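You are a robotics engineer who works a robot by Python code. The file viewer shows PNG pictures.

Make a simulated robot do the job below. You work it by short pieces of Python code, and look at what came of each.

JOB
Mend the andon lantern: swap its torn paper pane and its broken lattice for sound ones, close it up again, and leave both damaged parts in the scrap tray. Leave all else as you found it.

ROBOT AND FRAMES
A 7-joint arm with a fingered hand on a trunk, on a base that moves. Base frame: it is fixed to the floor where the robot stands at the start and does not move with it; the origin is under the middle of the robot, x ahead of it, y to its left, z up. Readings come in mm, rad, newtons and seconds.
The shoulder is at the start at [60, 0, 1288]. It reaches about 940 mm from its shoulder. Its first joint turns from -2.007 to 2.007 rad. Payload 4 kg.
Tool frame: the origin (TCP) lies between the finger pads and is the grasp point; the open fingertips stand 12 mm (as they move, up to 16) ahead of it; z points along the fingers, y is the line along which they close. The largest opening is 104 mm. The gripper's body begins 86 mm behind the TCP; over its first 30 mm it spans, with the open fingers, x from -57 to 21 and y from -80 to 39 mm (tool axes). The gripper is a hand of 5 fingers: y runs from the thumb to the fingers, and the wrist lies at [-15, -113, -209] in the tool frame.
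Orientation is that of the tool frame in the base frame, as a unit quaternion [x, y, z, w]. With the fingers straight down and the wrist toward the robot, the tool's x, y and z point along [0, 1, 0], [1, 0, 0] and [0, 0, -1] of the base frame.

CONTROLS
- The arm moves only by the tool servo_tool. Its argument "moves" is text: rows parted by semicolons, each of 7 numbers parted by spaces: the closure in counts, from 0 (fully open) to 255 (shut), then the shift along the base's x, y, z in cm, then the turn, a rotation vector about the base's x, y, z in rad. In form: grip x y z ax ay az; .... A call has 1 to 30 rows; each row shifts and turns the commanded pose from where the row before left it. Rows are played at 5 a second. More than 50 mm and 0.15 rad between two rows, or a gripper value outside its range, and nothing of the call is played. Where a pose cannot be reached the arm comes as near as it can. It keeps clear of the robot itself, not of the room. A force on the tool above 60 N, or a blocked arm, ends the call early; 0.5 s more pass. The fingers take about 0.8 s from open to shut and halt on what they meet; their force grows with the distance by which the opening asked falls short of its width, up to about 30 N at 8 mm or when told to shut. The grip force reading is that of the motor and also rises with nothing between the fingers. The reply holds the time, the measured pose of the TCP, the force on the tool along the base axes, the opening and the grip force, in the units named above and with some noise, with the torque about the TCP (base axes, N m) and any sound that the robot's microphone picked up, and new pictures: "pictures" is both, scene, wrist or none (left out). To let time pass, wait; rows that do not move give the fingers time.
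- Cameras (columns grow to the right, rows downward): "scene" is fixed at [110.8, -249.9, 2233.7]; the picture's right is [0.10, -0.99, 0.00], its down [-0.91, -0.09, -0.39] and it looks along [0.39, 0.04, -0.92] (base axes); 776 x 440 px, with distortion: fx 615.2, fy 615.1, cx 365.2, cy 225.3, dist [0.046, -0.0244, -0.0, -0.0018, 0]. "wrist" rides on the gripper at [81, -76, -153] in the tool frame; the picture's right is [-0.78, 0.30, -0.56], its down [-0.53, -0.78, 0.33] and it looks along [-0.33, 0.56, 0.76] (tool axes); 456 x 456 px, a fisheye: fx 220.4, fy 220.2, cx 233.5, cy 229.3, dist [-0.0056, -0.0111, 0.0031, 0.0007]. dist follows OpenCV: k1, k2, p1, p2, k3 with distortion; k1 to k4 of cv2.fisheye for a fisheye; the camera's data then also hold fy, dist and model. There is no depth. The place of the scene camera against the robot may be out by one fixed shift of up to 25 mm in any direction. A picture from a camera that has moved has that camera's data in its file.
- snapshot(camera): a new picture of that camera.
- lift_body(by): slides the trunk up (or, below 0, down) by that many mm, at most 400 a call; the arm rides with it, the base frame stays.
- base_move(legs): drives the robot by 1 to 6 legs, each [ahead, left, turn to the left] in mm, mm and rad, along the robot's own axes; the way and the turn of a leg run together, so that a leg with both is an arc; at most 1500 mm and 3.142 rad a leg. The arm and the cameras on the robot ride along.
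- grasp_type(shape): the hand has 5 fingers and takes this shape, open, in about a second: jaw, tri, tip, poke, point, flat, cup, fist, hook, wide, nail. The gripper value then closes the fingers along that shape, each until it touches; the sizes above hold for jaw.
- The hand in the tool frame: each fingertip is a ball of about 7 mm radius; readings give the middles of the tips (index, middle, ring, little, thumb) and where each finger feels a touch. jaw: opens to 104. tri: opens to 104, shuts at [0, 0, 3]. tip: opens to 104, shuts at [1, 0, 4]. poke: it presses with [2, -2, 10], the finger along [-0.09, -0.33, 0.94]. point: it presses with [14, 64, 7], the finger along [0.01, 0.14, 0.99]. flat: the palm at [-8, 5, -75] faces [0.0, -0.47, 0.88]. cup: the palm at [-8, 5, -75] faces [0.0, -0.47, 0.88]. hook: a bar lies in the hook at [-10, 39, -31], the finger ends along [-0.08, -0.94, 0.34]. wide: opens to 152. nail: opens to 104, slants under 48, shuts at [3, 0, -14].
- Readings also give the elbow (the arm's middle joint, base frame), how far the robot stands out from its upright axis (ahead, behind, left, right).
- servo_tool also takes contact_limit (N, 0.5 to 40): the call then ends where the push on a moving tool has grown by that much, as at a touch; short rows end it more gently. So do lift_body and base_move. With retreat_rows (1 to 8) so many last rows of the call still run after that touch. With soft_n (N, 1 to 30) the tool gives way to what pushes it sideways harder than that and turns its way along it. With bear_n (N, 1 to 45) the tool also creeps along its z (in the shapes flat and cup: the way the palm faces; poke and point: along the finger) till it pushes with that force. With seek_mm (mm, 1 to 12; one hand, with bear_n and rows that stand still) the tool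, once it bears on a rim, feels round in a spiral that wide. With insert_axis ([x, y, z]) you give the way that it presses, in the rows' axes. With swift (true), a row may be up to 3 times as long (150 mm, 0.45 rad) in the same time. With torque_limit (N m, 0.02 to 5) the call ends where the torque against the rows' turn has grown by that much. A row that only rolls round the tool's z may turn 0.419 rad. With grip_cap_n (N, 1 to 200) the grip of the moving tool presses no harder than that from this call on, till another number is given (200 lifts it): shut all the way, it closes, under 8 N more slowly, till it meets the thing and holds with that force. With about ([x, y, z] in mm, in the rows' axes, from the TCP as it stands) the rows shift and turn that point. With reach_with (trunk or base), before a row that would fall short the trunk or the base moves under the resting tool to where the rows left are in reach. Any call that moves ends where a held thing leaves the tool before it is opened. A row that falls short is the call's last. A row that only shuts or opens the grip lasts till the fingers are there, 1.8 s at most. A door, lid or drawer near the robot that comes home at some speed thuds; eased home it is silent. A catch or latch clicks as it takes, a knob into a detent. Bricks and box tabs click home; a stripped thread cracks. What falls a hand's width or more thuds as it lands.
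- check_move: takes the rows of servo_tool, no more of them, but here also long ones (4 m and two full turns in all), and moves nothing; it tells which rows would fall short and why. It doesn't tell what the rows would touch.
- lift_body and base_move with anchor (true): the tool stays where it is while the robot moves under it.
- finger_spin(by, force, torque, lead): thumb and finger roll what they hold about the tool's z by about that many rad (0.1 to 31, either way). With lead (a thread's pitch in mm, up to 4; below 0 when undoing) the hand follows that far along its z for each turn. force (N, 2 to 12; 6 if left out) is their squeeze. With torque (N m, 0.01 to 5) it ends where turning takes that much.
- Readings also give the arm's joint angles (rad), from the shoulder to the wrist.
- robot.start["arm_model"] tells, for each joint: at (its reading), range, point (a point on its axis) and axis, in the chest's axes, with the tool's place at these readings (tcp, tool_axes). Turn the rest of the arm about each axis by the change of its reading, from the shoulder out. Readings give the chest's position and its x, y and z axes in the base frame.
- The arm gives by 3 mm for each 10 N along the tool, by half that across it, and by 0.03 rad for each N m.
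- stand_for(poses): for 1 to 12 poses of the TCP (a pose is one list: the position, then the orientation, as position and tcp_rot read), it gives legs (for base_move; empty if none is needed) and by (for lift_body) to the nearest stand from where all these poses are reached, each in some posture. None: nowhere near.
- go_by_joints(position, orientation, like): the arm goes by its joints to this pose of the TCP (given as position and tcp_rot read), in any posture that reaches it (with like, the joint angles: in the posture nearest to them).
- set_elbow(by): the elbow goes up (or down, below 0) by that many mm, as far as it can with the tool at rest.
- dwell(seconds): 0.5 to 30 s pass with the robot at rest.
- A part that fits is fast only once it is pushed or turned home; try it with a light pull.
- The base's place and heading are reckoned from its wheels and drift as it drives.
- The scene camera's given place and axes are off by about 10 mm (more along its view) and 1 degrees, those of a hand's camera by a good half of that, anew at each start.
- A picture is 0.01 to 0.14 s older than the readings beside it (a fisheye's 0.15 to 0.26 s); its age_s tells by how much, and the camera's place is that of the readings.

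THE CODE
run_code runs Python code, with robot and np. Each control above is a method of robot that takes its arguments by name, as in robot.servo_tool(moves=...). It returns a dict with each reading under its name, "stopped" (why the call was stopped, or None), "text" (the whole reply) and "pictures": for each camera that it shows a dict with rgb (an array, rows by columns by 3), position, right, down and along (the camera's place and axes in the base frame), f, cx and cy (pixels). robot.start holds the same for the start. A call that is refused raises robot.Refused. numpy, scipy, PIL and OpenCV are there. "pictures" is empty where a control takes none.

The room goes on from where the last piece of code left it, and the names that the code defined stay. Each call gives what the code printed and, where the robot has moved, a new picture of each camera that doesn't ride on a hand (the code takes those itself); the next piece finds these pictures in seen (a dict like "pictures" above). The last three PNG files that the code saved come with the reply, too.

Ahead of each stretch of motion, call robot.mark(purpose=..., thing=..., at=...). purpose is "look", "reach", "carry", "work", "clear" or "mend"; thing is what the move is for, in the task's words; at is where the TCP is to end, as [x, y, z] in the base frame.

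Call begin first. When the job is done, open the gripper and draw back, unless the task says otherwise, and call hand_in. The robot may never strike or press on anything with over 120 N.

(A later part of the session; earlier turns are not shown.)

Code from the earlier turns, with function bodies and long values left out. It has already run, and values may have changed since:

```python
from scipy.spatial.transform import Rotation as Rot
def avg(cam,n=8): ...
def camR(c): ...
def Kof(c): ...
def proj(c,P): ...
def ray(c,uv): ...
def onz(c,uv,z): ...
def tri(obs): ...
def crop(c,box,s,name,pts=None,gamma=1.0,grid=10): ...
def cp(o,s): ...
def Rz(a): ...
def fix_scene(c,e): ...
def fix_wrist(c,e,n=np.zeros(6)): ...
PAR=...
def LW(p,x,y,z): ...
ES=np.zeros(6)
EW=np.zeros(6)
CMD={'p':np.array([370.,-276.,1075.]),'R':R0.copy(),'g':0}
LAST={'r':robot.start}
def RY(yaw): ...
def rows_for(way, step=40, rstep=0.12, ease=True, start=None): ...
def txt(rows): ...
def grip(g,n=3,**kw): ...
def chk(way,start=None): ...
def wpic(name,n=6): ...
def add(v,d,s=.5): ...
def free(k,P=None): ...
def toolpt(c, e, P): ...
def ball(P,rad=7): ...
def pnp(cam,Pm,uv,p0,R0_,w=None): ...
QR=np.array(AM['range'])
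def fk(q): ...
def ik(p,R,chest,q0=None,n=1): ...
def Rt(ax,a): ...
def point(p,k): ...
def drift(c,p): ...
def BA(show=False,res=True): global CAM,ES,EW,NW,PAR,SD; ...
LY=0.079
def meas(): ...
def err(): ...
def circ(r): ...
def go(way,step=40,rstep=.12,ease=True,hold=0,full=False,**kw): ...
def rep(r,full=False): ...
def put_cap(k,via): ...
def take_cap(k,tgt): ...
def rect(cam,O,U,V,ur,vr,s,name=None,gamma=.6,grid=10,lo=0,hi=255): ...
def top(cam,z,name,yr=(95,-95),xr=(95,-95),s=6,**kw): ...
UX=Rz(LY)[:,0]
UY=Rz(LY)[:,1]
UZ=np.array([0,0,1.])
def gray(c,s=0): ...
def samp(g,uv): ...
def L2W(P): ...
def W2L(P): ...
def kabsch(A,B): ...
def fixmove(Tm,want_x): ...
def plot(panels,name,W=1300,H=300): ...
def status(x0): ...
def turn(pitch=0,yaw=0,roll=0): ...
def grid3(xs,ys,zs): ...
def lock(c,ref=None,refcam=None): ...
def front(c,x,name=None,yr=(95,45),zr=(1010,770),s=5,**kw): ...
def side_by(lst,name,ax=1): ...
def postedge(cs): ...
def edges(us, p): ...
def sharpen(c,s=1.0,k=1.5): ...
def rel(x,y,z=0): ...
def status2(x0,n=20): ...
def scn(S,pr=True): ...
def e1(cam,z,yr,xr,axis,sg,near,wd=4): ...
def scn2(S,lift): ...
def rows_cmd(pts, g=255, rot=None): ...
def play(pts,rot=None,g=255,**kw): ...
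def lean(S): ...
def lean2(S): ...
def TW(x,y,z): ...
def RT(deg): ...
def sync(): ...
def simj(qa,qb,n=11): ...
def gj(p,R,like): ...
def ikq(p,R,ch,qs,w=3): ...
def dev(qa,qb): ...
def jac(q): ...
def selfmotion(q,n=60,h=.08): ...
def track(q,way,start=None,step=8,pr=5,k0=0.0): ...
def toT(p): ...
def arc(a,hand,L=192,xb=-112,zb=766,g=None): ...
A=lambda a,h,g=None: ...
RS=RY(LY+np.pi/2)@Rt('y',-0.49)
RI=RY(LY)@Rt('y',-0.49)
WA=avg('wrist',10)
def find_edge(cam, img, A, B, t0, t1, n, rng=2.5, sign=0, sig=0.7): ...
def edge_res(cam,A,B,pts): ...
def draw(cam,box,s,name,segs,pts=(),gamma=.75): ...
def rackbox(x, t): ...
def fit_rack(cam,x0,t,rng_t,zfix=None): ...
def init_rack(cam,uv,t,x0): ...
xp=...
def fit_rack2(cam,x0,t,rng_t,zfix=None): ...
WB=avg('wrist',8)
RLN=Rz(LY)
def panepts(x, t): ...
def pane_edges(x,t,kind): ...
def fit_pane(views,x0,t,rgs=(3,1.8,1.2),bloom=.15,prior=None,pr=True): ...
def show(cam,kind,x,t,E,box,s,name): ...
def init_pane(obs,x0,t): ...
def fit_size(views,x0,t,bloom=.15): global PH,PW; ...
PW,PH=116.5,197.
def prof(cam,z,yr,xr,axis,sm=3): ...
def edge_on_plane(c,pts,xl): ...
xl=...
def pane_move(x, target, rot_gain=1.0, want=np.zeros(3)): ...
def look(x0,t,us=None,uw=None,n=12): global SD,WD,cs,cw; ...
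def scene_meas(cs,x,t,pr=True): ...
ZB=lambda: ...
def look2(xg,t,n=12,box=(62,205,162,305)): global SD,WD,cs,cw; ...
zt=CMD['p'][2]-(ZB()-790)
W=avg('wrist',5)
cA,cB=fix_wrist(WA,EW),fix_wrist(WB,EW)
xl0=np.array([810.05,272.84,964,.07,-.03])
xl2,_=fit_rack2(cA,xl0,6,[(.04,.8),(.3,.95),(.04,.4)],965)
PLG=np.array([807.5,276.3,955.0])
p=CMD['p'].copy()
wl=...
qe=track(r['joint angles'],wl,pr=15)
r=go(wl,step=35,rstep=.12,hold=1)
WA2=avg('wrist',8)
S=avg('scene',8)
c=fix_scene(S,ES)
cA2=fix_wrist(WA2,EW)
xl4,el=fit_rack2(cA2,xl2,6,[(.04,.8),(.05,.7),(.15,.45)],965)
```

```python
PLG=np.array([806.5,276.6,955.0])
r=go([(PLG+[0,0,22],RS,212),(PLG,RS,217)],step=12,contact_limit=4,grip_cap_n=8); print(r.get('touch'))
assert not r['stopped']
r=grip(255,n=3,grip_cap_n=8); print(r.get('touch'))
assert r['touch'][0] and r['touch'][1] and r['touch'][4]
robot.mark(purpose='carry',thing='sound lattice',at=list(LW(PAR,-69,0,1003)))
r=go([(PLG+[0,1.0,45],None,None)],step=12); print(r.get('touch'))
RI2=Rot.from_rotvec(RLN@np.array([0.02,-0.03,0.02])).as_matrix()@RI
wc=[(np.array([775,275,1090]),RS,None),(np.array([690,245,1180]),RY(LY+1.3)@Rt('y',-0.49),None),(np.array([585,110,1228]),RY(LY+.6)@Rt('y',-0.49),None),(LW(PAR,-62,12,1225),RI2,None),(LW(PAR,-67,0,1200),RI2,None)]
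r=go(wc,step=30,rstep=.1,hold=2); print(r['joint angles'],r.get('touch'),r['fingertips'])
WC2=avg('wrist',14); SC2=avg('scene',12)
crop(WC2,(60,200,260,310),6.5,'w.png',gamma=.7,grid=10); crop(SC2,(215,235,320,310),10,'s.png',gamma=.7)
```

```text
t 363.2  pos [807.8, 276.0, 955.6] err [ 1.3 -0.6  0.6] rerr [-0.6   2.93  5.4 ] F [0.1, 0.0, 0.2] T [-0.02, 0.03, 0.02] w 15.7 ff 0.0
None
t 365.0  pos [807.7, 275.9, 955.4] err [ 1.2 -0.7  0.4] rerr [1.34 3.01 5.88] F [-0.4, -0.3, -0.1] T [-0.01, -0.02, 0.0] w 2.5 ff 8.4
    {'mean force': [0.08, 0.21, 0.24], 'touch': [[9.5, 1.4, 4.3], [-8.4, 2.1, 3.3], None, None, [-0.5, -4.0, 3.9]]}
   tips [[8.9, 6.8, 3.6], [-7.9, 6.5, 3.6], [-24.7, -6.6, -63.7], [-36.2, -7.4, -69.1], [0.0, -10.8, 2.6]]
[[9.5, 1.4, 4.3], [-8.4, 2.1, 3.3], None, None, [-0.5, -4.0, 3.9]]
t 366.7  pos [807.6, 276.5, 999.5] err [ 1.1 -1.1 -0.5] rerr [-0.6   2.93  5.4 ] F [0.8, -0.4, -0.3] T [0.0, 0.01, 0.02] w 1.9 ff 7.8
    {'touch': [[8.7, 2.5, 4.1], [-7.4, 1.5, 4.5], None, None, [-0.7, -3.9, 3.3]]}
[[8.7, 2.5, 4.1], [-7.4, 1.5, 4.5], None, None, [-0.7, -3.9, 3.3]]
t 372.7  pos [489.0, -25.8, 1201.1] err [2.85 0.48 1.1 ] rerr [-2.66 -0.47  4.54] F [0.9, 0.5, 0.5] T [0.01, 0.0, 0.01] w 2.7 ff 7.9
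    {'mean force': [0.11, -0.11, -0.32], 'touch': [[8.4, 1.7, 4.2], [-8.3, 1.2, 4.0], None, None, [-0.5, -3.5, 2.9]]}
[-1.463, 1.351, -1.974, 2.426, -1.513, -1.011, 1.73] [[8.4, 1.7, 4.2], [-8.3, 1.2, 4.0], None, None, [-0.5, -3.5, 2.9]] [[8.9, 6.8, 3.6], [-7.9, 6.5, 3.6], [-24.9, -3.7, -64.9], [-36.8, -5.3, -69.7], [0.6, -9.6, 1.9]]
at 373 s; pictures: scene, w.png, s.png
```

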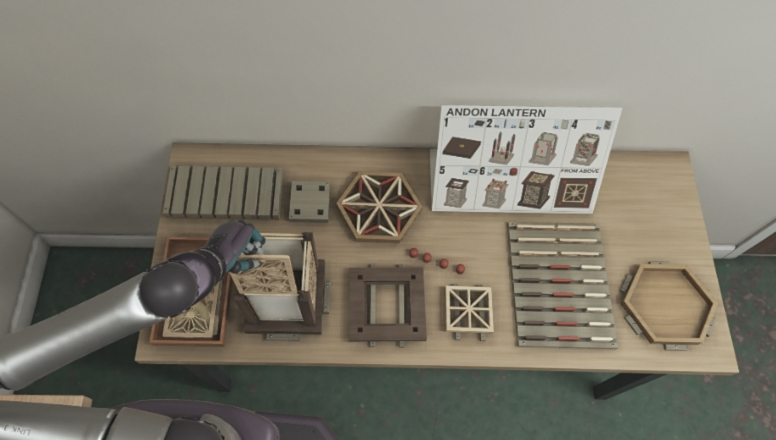

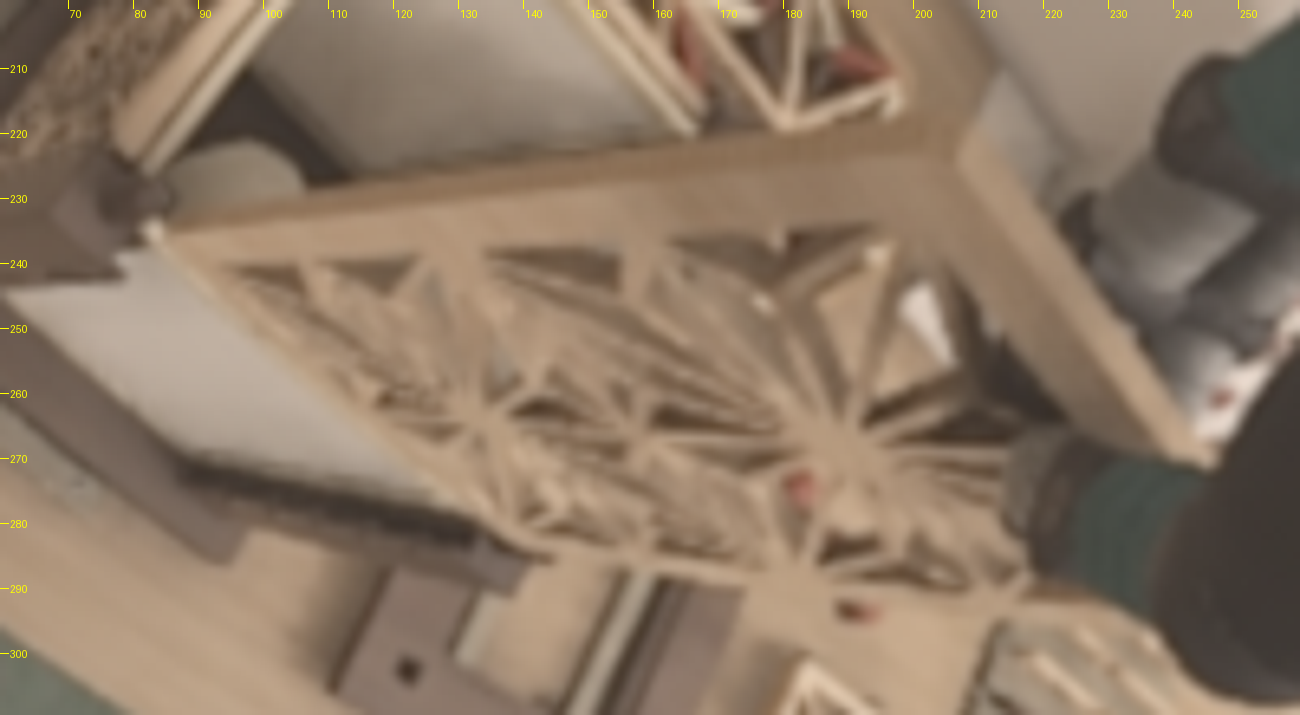

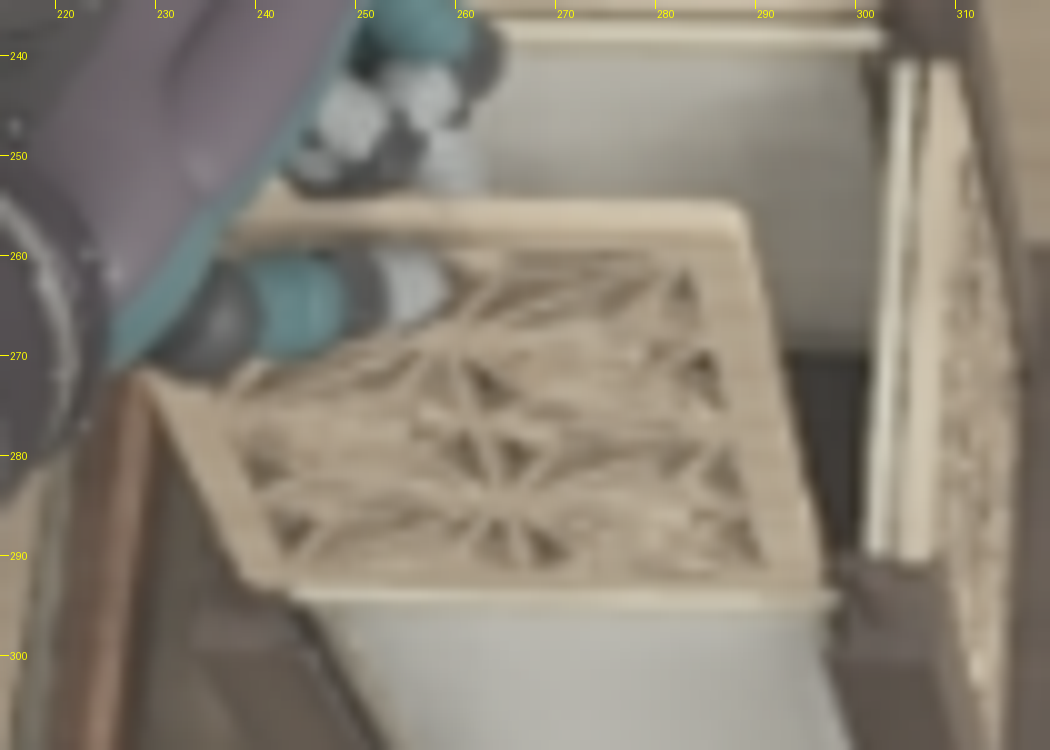

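```python
cs=fix_scene(SC2,ES); cw=fix_wrist(WC2,EW)
x0=init_pane([(cs,(-1,-1,0),(297.3,293.7)),(cs,(-1,1,0),(239,293)),(cs,(1,-1,1),(289,254.5)),(cw,(-1,1,0),(83.5,236.5)),(cw,(-1,-1,0),(138.5,284)),(cw,(1,1,1),(210,216))],[-70,0,1015,0,.0,0],6); print(x0)
US2=[('B',.02,.05,2,-1),('R',.1,.5,8,-1),('R',.65,.92,5,-1),('T',.06,.35,6,-1),('L',.58,.9,8,-1)]
UW2=[('B',.1,.55,6,0),('B',.8,.92,4,-1),('R',.17,.3,5,-1),('T',.5,.62,3,0),('T',.85,.95,3,0),('L',.75,.82,2,-1),('L',.35,.65,6,0)]
xC2,E=fit_pane([(cs,'s',US2),(cw,'w',UW2)],x0,6,rgs=(1.8,1.3,1))
show(cw,'w',xC2,6,E,(60,200,260,310),6.5,'w.png'); show(cs,'s',xC2,6,E,(215,235,320,310),10,'s.png')
```

```text
[-0.7  0.8  0.2  0.7  0.6  0.3 -0.1 -0.4  1.2 -0.4 -0.1 -0.2]
[ -70.75    2.88 1014.13    0.03    0.02    0.01]
bottom [ -71.13    2.08 1013.67] rot mrad [18.2 21.9  7.2] L [ -71.53   59.07 1014.71] R [ -70.73  -54.91 1012.62] rms 0.57
    [('sB', -0.44), ('sR', 0.03), ('sR', 0.14), ('sT', 0.39), ('sL', 0.16), ('wB', -0.65), ('wB', 0.61), ('wR', 0.17), ('wT', -0.17), ('wT', -0.06), ('wL', -1.89), ('wL', -0.08)]
at 373 s; pictures: w.png, s.png
```

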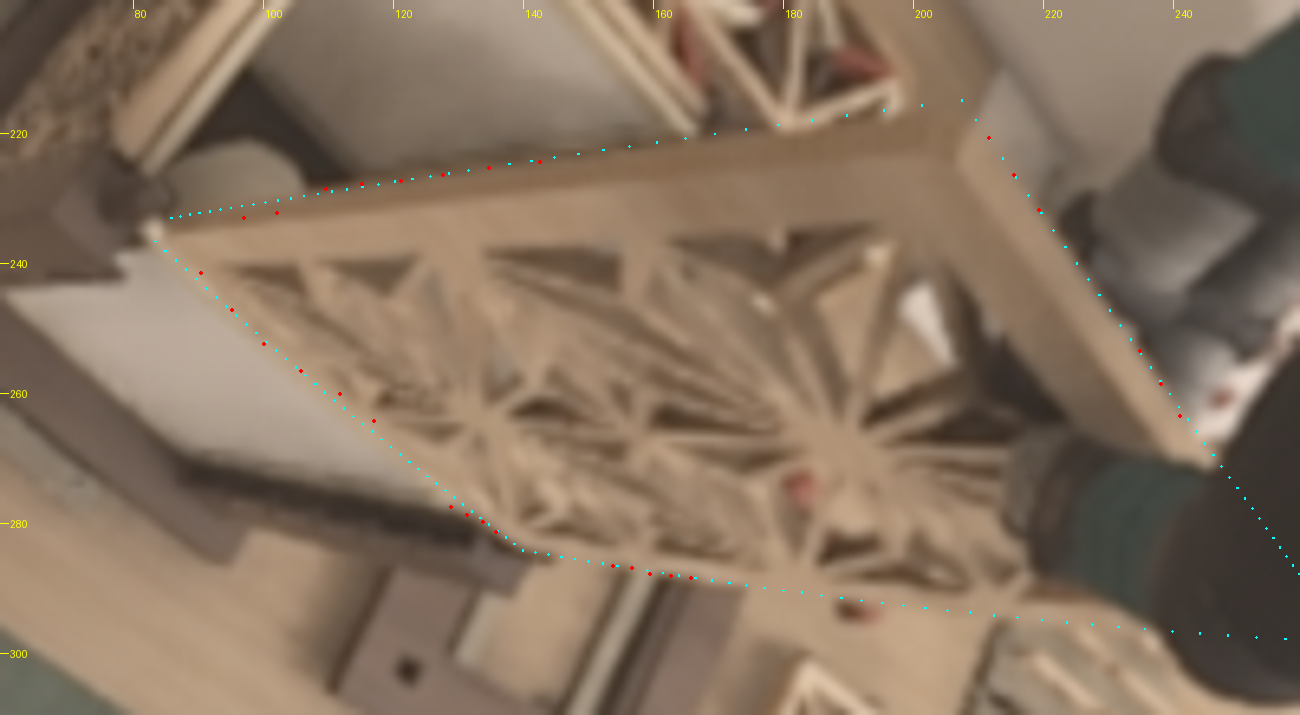

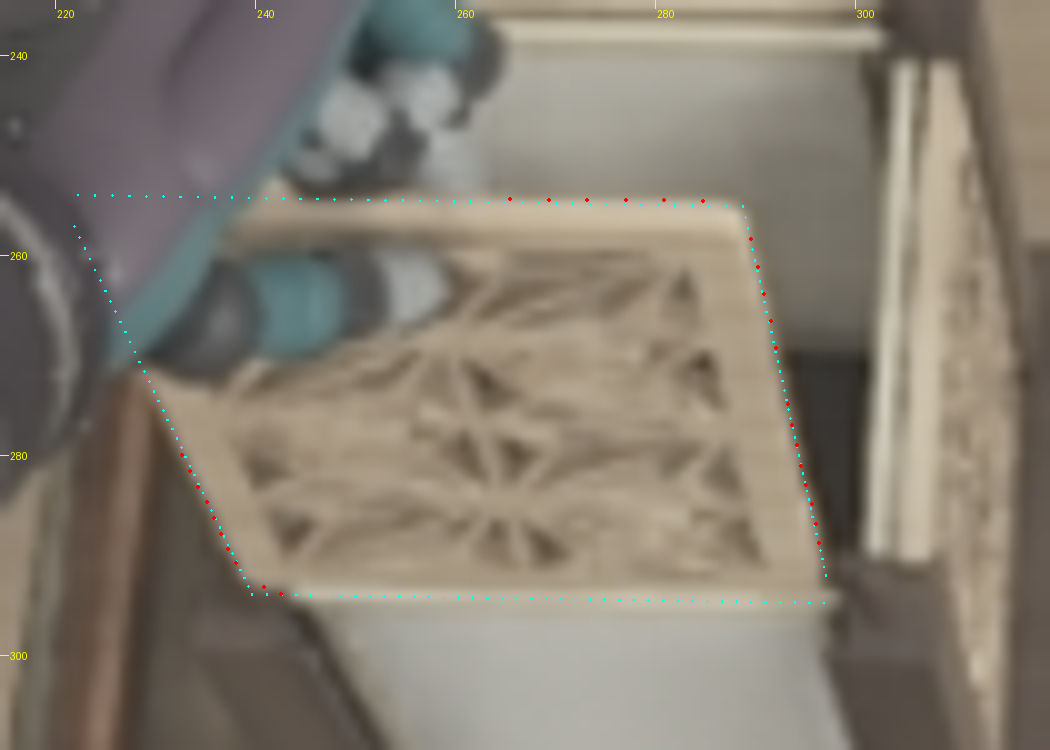

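```python
xC2[0]=-70.8; xC2[5]=.004
p,R=pane_move(xC2,(-72.6,-0.7,990.5)); print(W2L(p))
PD=meas(); ZB=lambda: 1014+meas()[2]-PD[2]
r=go([(p+UZ*16,R,None),(p,R,None)],step=8,rstep=.03,hold=3); print(r.get('touch'))
def look3(xg=-72.7,t=6,n=14):
    global SD,WD,cs,cw
    WD=avg('wrist',n); SD=avg('scene',n); cs=fix_scene(SD,ES); cw=fix_wrist(WD,EW); z=ZB(); x=np.array([xg,-.7,z,0,0,0]); sg=pane_edges(x,t,'s')
    print('bottom z',round(z,1))
    Q=edge_on_plane(cs,[p[1] for a,b,n in ((.1,.45,10),(.65,.92,5)) for p in find_edge(cs,cs['rgb'],*sg['R'],a,b,n,1.8,-1)],xg+t/2); print('R slope,y0',np.polyfit(Q[:,2]-z,Q[:,1],1)*[1e3,1])
    Q=edge_on_plane(cs,[p[1] for p in find_edge(cs,cs['rgb'],*sg['L'],.55,.92,8,1.8,-1)],xg-t/2); print('L y,z',Q[:,1:].mean(0))
    Q=np.array([W2L(onz(cs,p[1],z+PH)[0])[0] for p in find_edge(cs,cs['rgb'],*sg['T'],.06,.35,8,1.8,-1)]); print('T inner x',Q[:,0].mean())
    for yr in ((56,52),(45,30),(10,-10),(-30,-45),(-51,-55)):
        o=top(cs,z,None,yr,(-62,-90),8); a=o[0].mean(1); 
        print(yr,'lum',[e for e in edges(o[2],a.mean(1)) if abs(e[1])>3],'blue',[e for e in edges(o[2],a[:,2]) if abs(e[1])>3],'R-B',edges(o[2],a[:,0]-a[:,2]))
    print('posts',edges(*prof(cs,987,(74,60),(-75,-90),'x')),edges(*prof(cs,987,(-60,-74),(-75,-90),'x')))
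    crop(WD,(62,205,162,305),11,'w.png',gamma=.6); top(cs,987,'s.png',(95,-95),(-30,-100),7)
look3()
```

```text
[[ -70.03    0.88 1178.04]]
t 374.1  pos [484.6, -24.3, 1178.5] err [1.54 1.35 0.46] rerr [-3.2   4.2   6.72] F [-0.6, 0.5, -1.0] T [-0.02, 0.01, 0.02] w 2.7 ff 8.4
    {'mean force': [-0.43, -0.1, -0.35], 'touch': [[9.2, 3.0, 3.9], [-8.0, 2.1, 4.4], None, None, [0.5, -4.8, 3.1]]}
[[9.2, 3.0, 3.9], [-8.0, 2.1, 4.4], None, None, [0.5, -4.8, 3.1]]
bottom z 991.4
R slope,y0 [ -4.48 -59.07]
L y,z [  57.75 1043.27]
T inner x -66.991960413295
(56, 52) lum [(-64.4, -8), (-73.5, 18), (-75.4, 9), (-79.0, -4)] blue [(-64.4, -8), (-73.5, 15), (-79.0, -4)] R-B [(-71.5, 4), (-73.5, 5), (-75.6, 3)]
(45, 30) lum [(-64.0, -5), (-67.1, -7), (-73.2, -7), (-77.6, 4), (-79.8, 5), (-81.9, 4), (-84.1, 4), (-86.2, 5), (-88.4, 4)] blue [(-63.9, -5), (-67.1, -6), (-73.2, -9), (-79.8, 5), (-81.9, 4), (-84.1, 4), (-86.2, 5), (-88.2, 4)] R-B [(-71.2, 3), (-73.2, 4), (-75.2, 3)]
(10, -10) lum [(-68.2, -9), (-70.2, -7), (-73.1, -10)] blue [(-68.2, -9), (-70.4, -8), (-73.0, -12)] R-B [(-70.8, 3), (-72.8, 5), (-74.8, 5), (-76.9, 2)]
(-30, -45) lum [(-63.1, -4), (-65.5, -5), (-67.5, -4), (-73.1, -8)] blue [(-63.0, -4), (-65.5, -4), (-67.5, -4), (-73.1, -10)] R-B [(-70.0, 3), (-72.1, 5), (-74.1, 5), (-76.2, 3)]
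(-51, -55) lum [(-77.0, 7), (-80.5, -4), (-82.4, -5)] blue [(-77.0, 6), (-80.5, -4), (-82.4, -5)] R-B [(-71.9, 3), (-73.9, 4), (-76.0, 3)]
posts [(-78.2, 3)] [(-78.5, 3)]
at 374 s; pictures: scene, w.png, s.png
```

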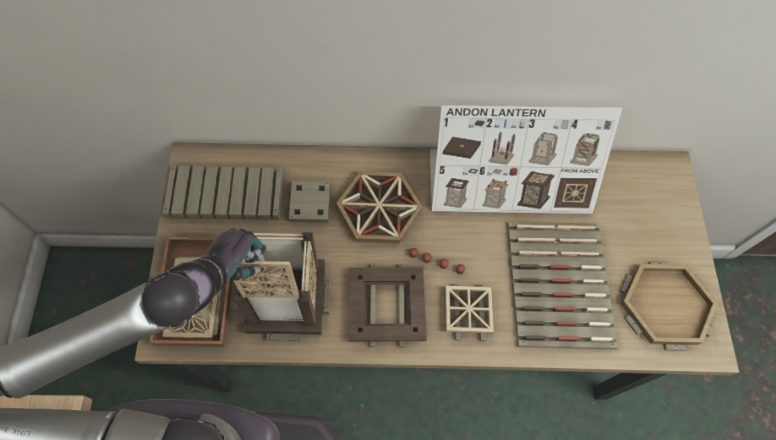

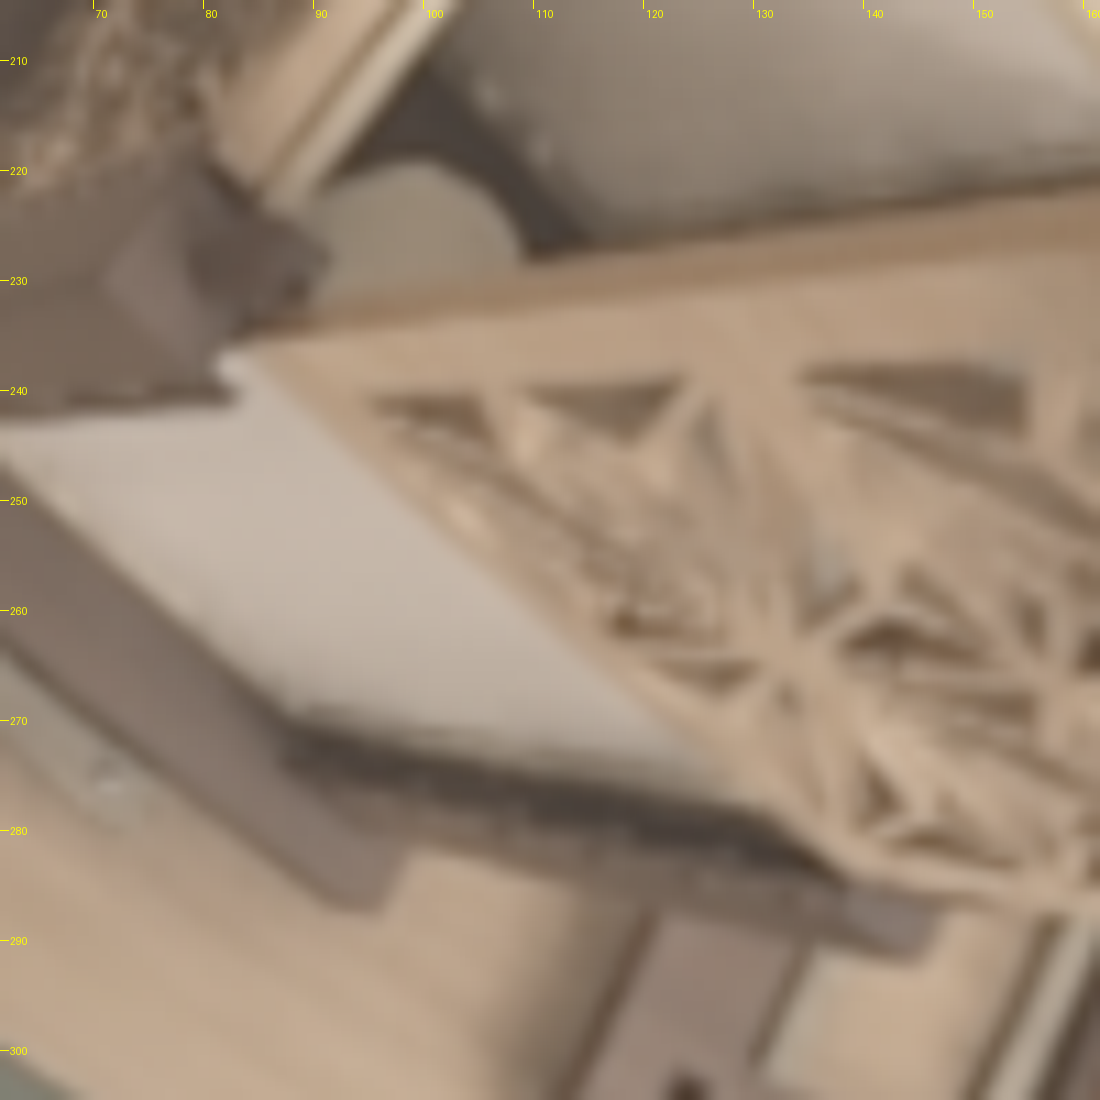

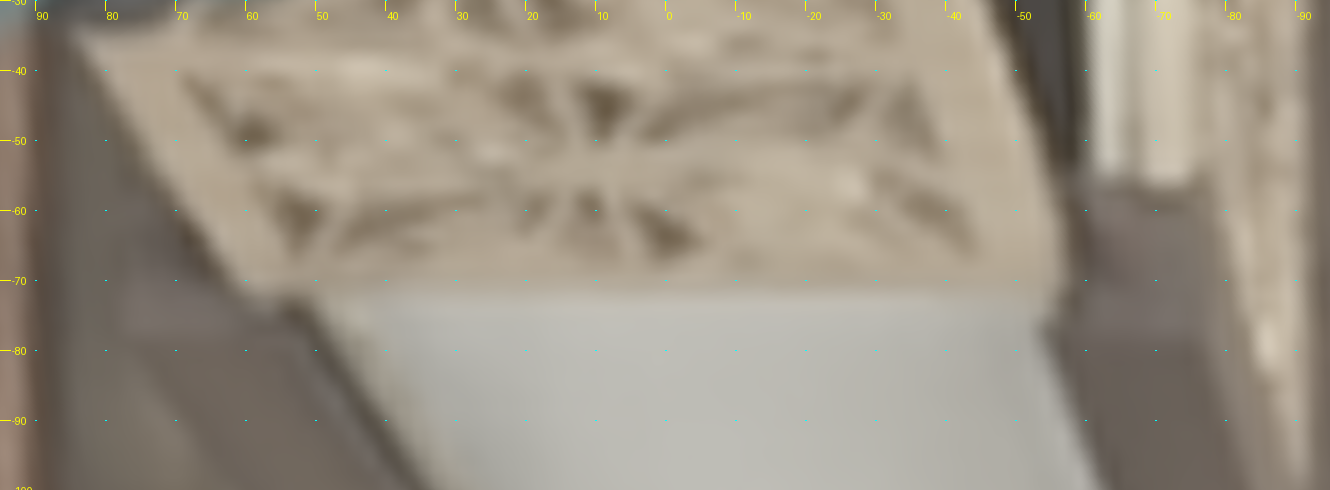

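```python
r=go([(CMD['p']-UX*2.0+UY*.2-UZ*2,None,None)],step=3,hold=3); look3()
```

```text
t 375.0  pos [483.8, -24.6, 1175.3] err [ 2.75  1.01 -0.74] rerr [-3.2   4.2   6.72] F [-0.5, -0.4, 0.4] T [-0.03, -0.03, -0.03] w 2.7 ff 7.9
    {'mean force': [-0.32, 0.11, -0.47], 'touch': [[9.1, 2.4, 3.7], [-8.1, 1.3, 3.4], None, None, [0.4, -4.4, 3.1]]}
bottom z 988.2
R slope,y0 [ -5.91 -58.33]
L y,z [  58.65 1038.78]
T inner x -67.74039515095319
(56, 52) lum [(-63.8, -7), (-65.9, -7), (-68.1, -4), (-71.0, -5), (-74.5, 20), (-78.2, -6)] blue [(-63.8, -6), (-65.9, -6), (-71.0, -5), (-74.5, 18), (-78.2, -7)] R-B [(-72.6, 4), (-74.6, 4), (-76.8, 3)]
(45, 30) lum [(-65.4, -9), (-67.6, -4), (-74.0, -7), (-83.1, 4), (-85.2, 5), (-87.4, 4), (-89.4, 4)] blue [(-65.4, -8), (-67.8, -4), (-74.1, -8), (-83.1, 4), (-85.2, 5), (-87.4, 4), (-89.4, 4)] R-B [(-72.4, 4), (-74.4, 4), (-76.5, 2)]
(10, -10) lum [(-62.5, 7), (-69.2, -8), (-71.5, -4), (-74.5, -9)] blue [(-62.5, 7), (-69.2, -8), (-71.6, -6), (-74.2, -12)] R-B [(-71.9, 3), (-73.9, 5), (-75.9, 5), (-78.0, 2)]
(-30, -45) lum [(-67.0, -5), (-68.5, -6), (-74.4, -8)] blue [(-67.0, -5), (-68.5, -5), (-74.5, -10)] R-B [(-71.2, 2), (-73.2, 5), (-75.2, 5), (-77.4, 3)]
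(-51, -55) lum [(-76.0, 8), (-81.4, -6), (-83.5, -4)] blue [(-76.0, 7), (-79.4, -5), (-81.4, -6), (-83.5, -4)] R-B [(-70.9, 2), (-73.0, 4), (-75.0, 4), (-77.1, 3)]
posts [(-78.6, 2)] [(-78.5, 3)]
at 375 s; pictures: scene, w.png, s.png
```

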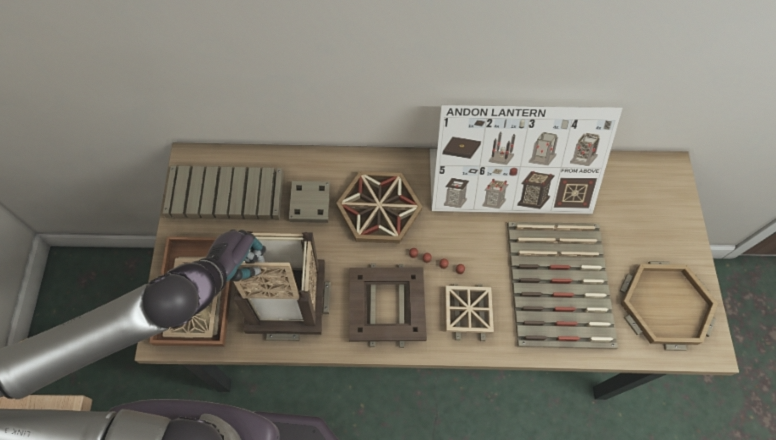

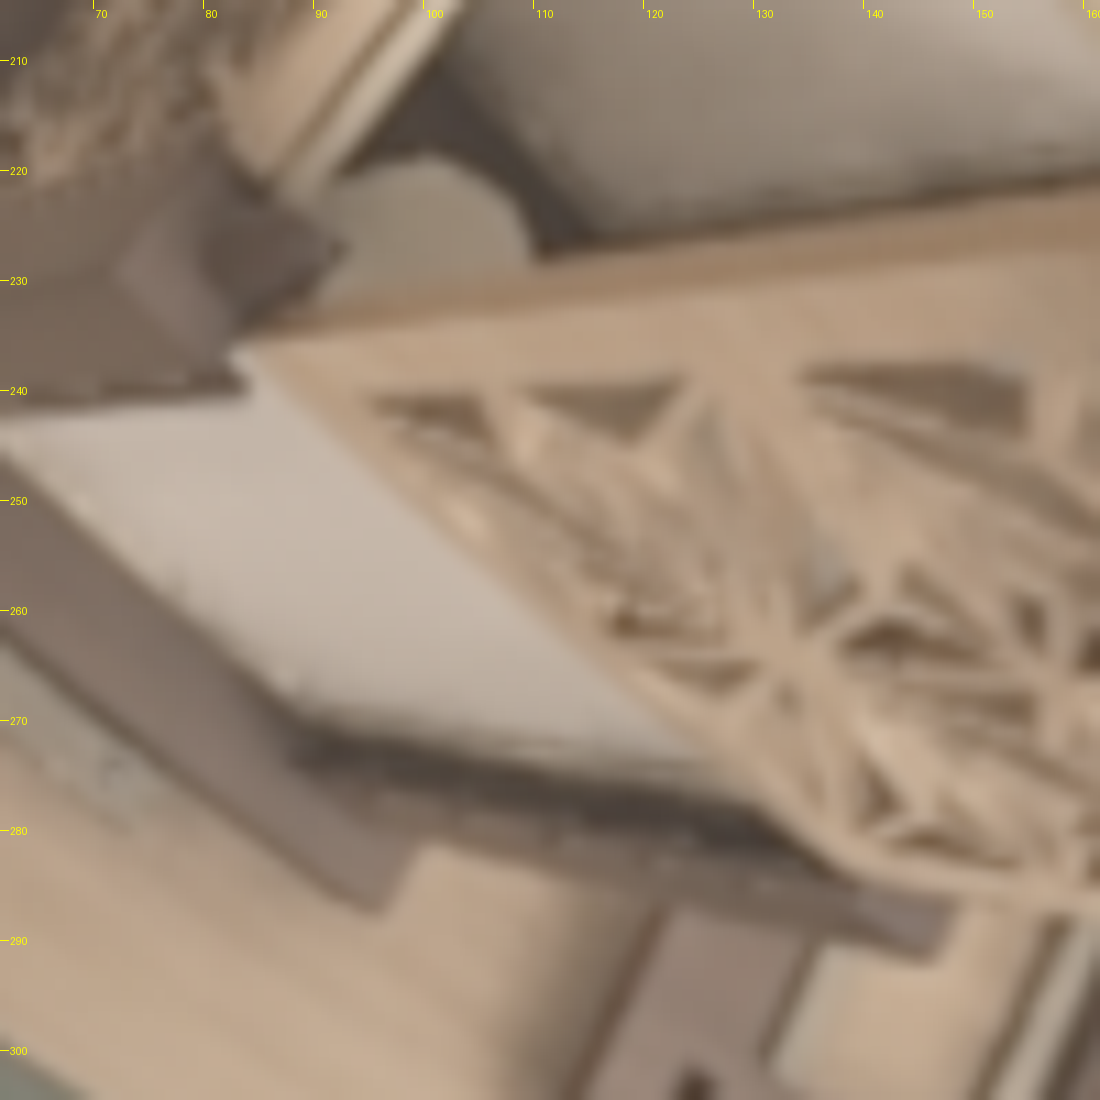

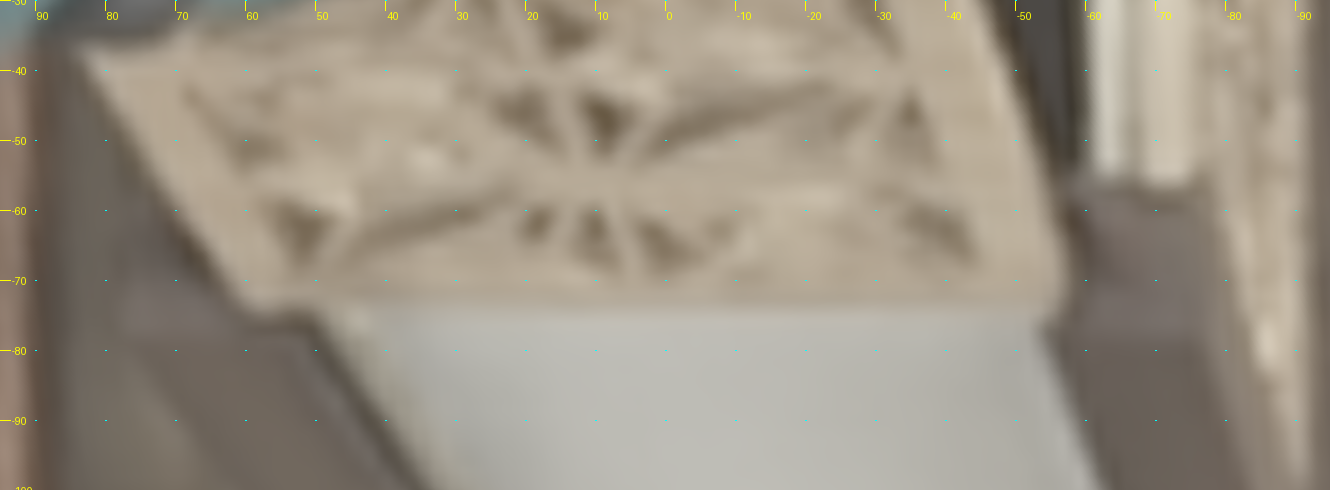

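```python
p=CMD['p']-UX*.9-UY*.4
r=go([(p-UZ*.5,None,None),(p-UZ*12,None,None)],step=2,hold=3,contact_limit=2.5); print(r.get('touch')); look3()
```

```text
t 377.6  pos [482.1, -25.5, 1162.7] err [ 1.92  0.58 -1.34] rerr [-3.2   4.2   6.72] F [0.5, 0.7, 0.3] T [0.0, 0.0, -0.01] w 2.7 ff 7.8
    {'mean force': [-0.42, -0.17, -0.39], 'touch': [[9.0, 1.8, 4.2], [-7.4, 1.9, 3.9], None, None, [-0.2, -4.2, 2.6]]}
[[9.0, 1.8, 4.2], [-7.4, 1.9, 3.9], None, None, [-0.2, -4.2, 2.6]]
bottom z 975.6
R slope,y0 [ -6.68 -58.09]
L y,z [  58.92 1025.78]
T inner x -68.50713966827482
(56, 52) lum [(-63.5, -5), (-73.1, 8), (-75.2, 16)] blue [(-63.5, -5), (-73.2, 6), (-75.4, 14)] R-B [(-73.0, 3), (-75.1, 4), (-77.2, 3)]
(45, 30) lum [(-62.6, 4), (-75.2, -6), (-81.5, 5), (-83.5, 4), (-85.9, 4), (-87.9, 5)] blue [(-62.6, 4), (-72.8, -4), (-75.1, -8), (-81.5, 5), (-83.4, 4), (-85.9, 4), (-87.9, 5)] R-B [(-72.8, 2), (-74.9, 4), (-77.0, 4)]
(10, -10) lum [(-65.6, 7), (-70.0, -6), (-72.0, -10), (-74.2, -10), (-76.2, -7)] blue [(-65.6, 7), (-70.0, -6), (-72.1, -10), (-74.2, -11), (-76.2, -9)] R-B [(-74.4, 4), (-76.4, 4), (-78.5, 3)]
(-30, -45) lum [(-69.1, -6), (-75.8, -6)] blue [(-69.1, -6), (-75.8, -9)] R-B [(-73.8, 4), (-75.8, 5), (-77.9, 3)]
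(-51, -55) lum [(-62.5, -4), (-69.0, 5), (-71.8, 17), (-77.4, -9), (-80.0, -6)] blue [(-62.6, -4), (-69.0, 4), (-71.8, 15), (-75.9, -9), (-77.5, -10), (-80.0, -6)] R-B [(-71.2, 3), (-73.4, 4), (-75.5, 4), (-77.6, 2)]
posts [] [(-78.5, 3)]
at 378 s; pictures: scene, w.png, s.png
```

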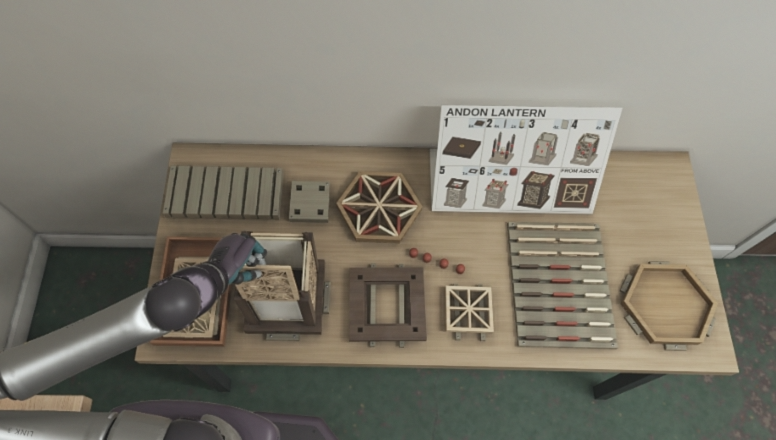

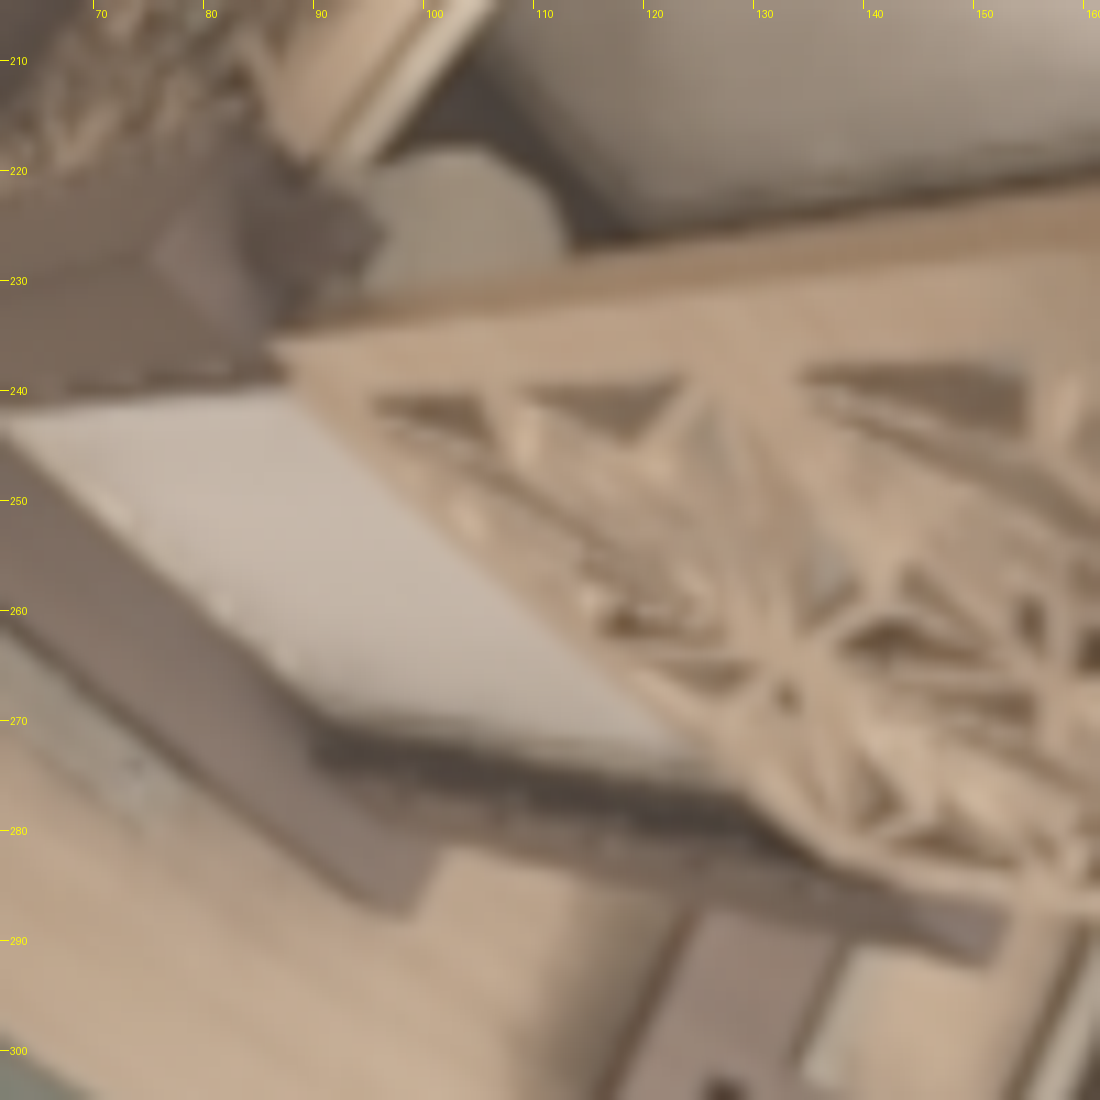

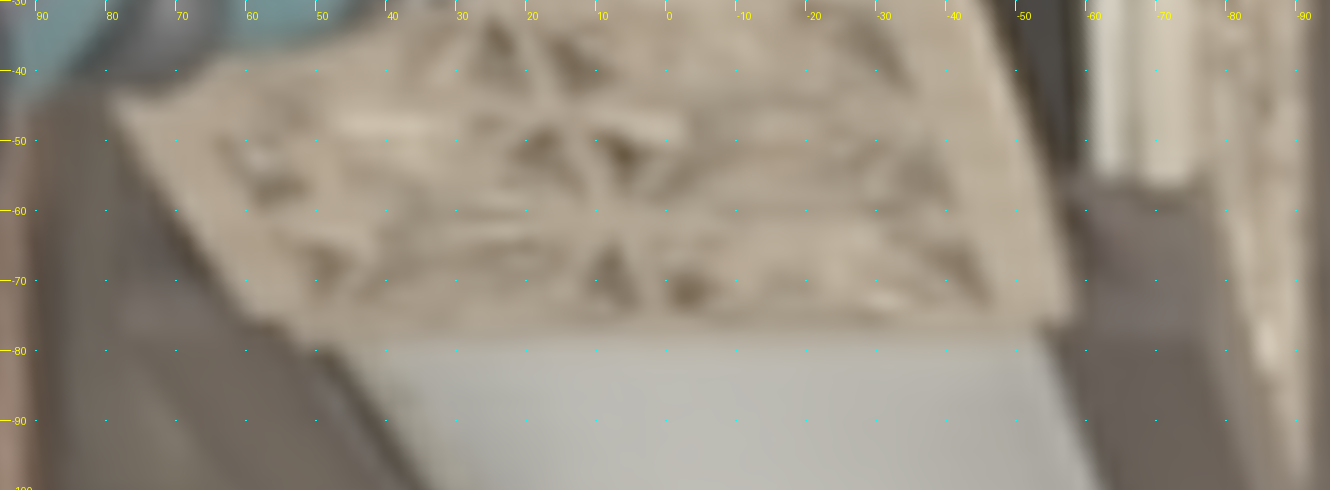

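```python
Rm=Rot.from_quat(LAST['r']['tcp_rot']).as_matrix(); dz=min((Rm@np.array(t))[2] for t in LAST['r']['fingertips'][:2])-7; zt=988.5-dz; print(dz,zt)
p=CMD['p']-UX*.8
r=go([(np.r_[p[:2],CMD['p'][2]-30],None,None),(np.r_[p[:2],zt],None,None)],step=7,hold=2,contact_limit=3.5); print(r.get('touch'),ZB())
W=avg('wrist',5); S=avg('scene',5); lean(S)
crop(W,(60,130,300,350),5,'w.png',gamma=.7,grid=20); crop(S,(215,215,345,350),7,'s.png',gamma=.7)
```

```text
-14.045554462335916 1002.5455544623359
t 385.1  pos [481.9, -25.5, 1003.7] err [2.52 0.64 1.15] rerr [-3.2   4.2   6.72] F [0.1, -0.1, -0.5] T [-0.02, -0.02, -0.02] w 3.4 ff 8.5
    {'mean force': [0.02, 0.29, -0.26], 'touch': [[9.5, 2.4, 4.2], [-8.6, 2.2, 4.1], None, None, [0.3, -4.0, 2.2]]}
[[9.5, 2.4, 4.2], [-8.6, 2.2, 4.1], None, None, [0.3, -4.0, 2.2]] 816.6000000000001
near R post lean -0.7 far R post lean -0.8
at 385 s; pictures: scene, w.png, s.png
```

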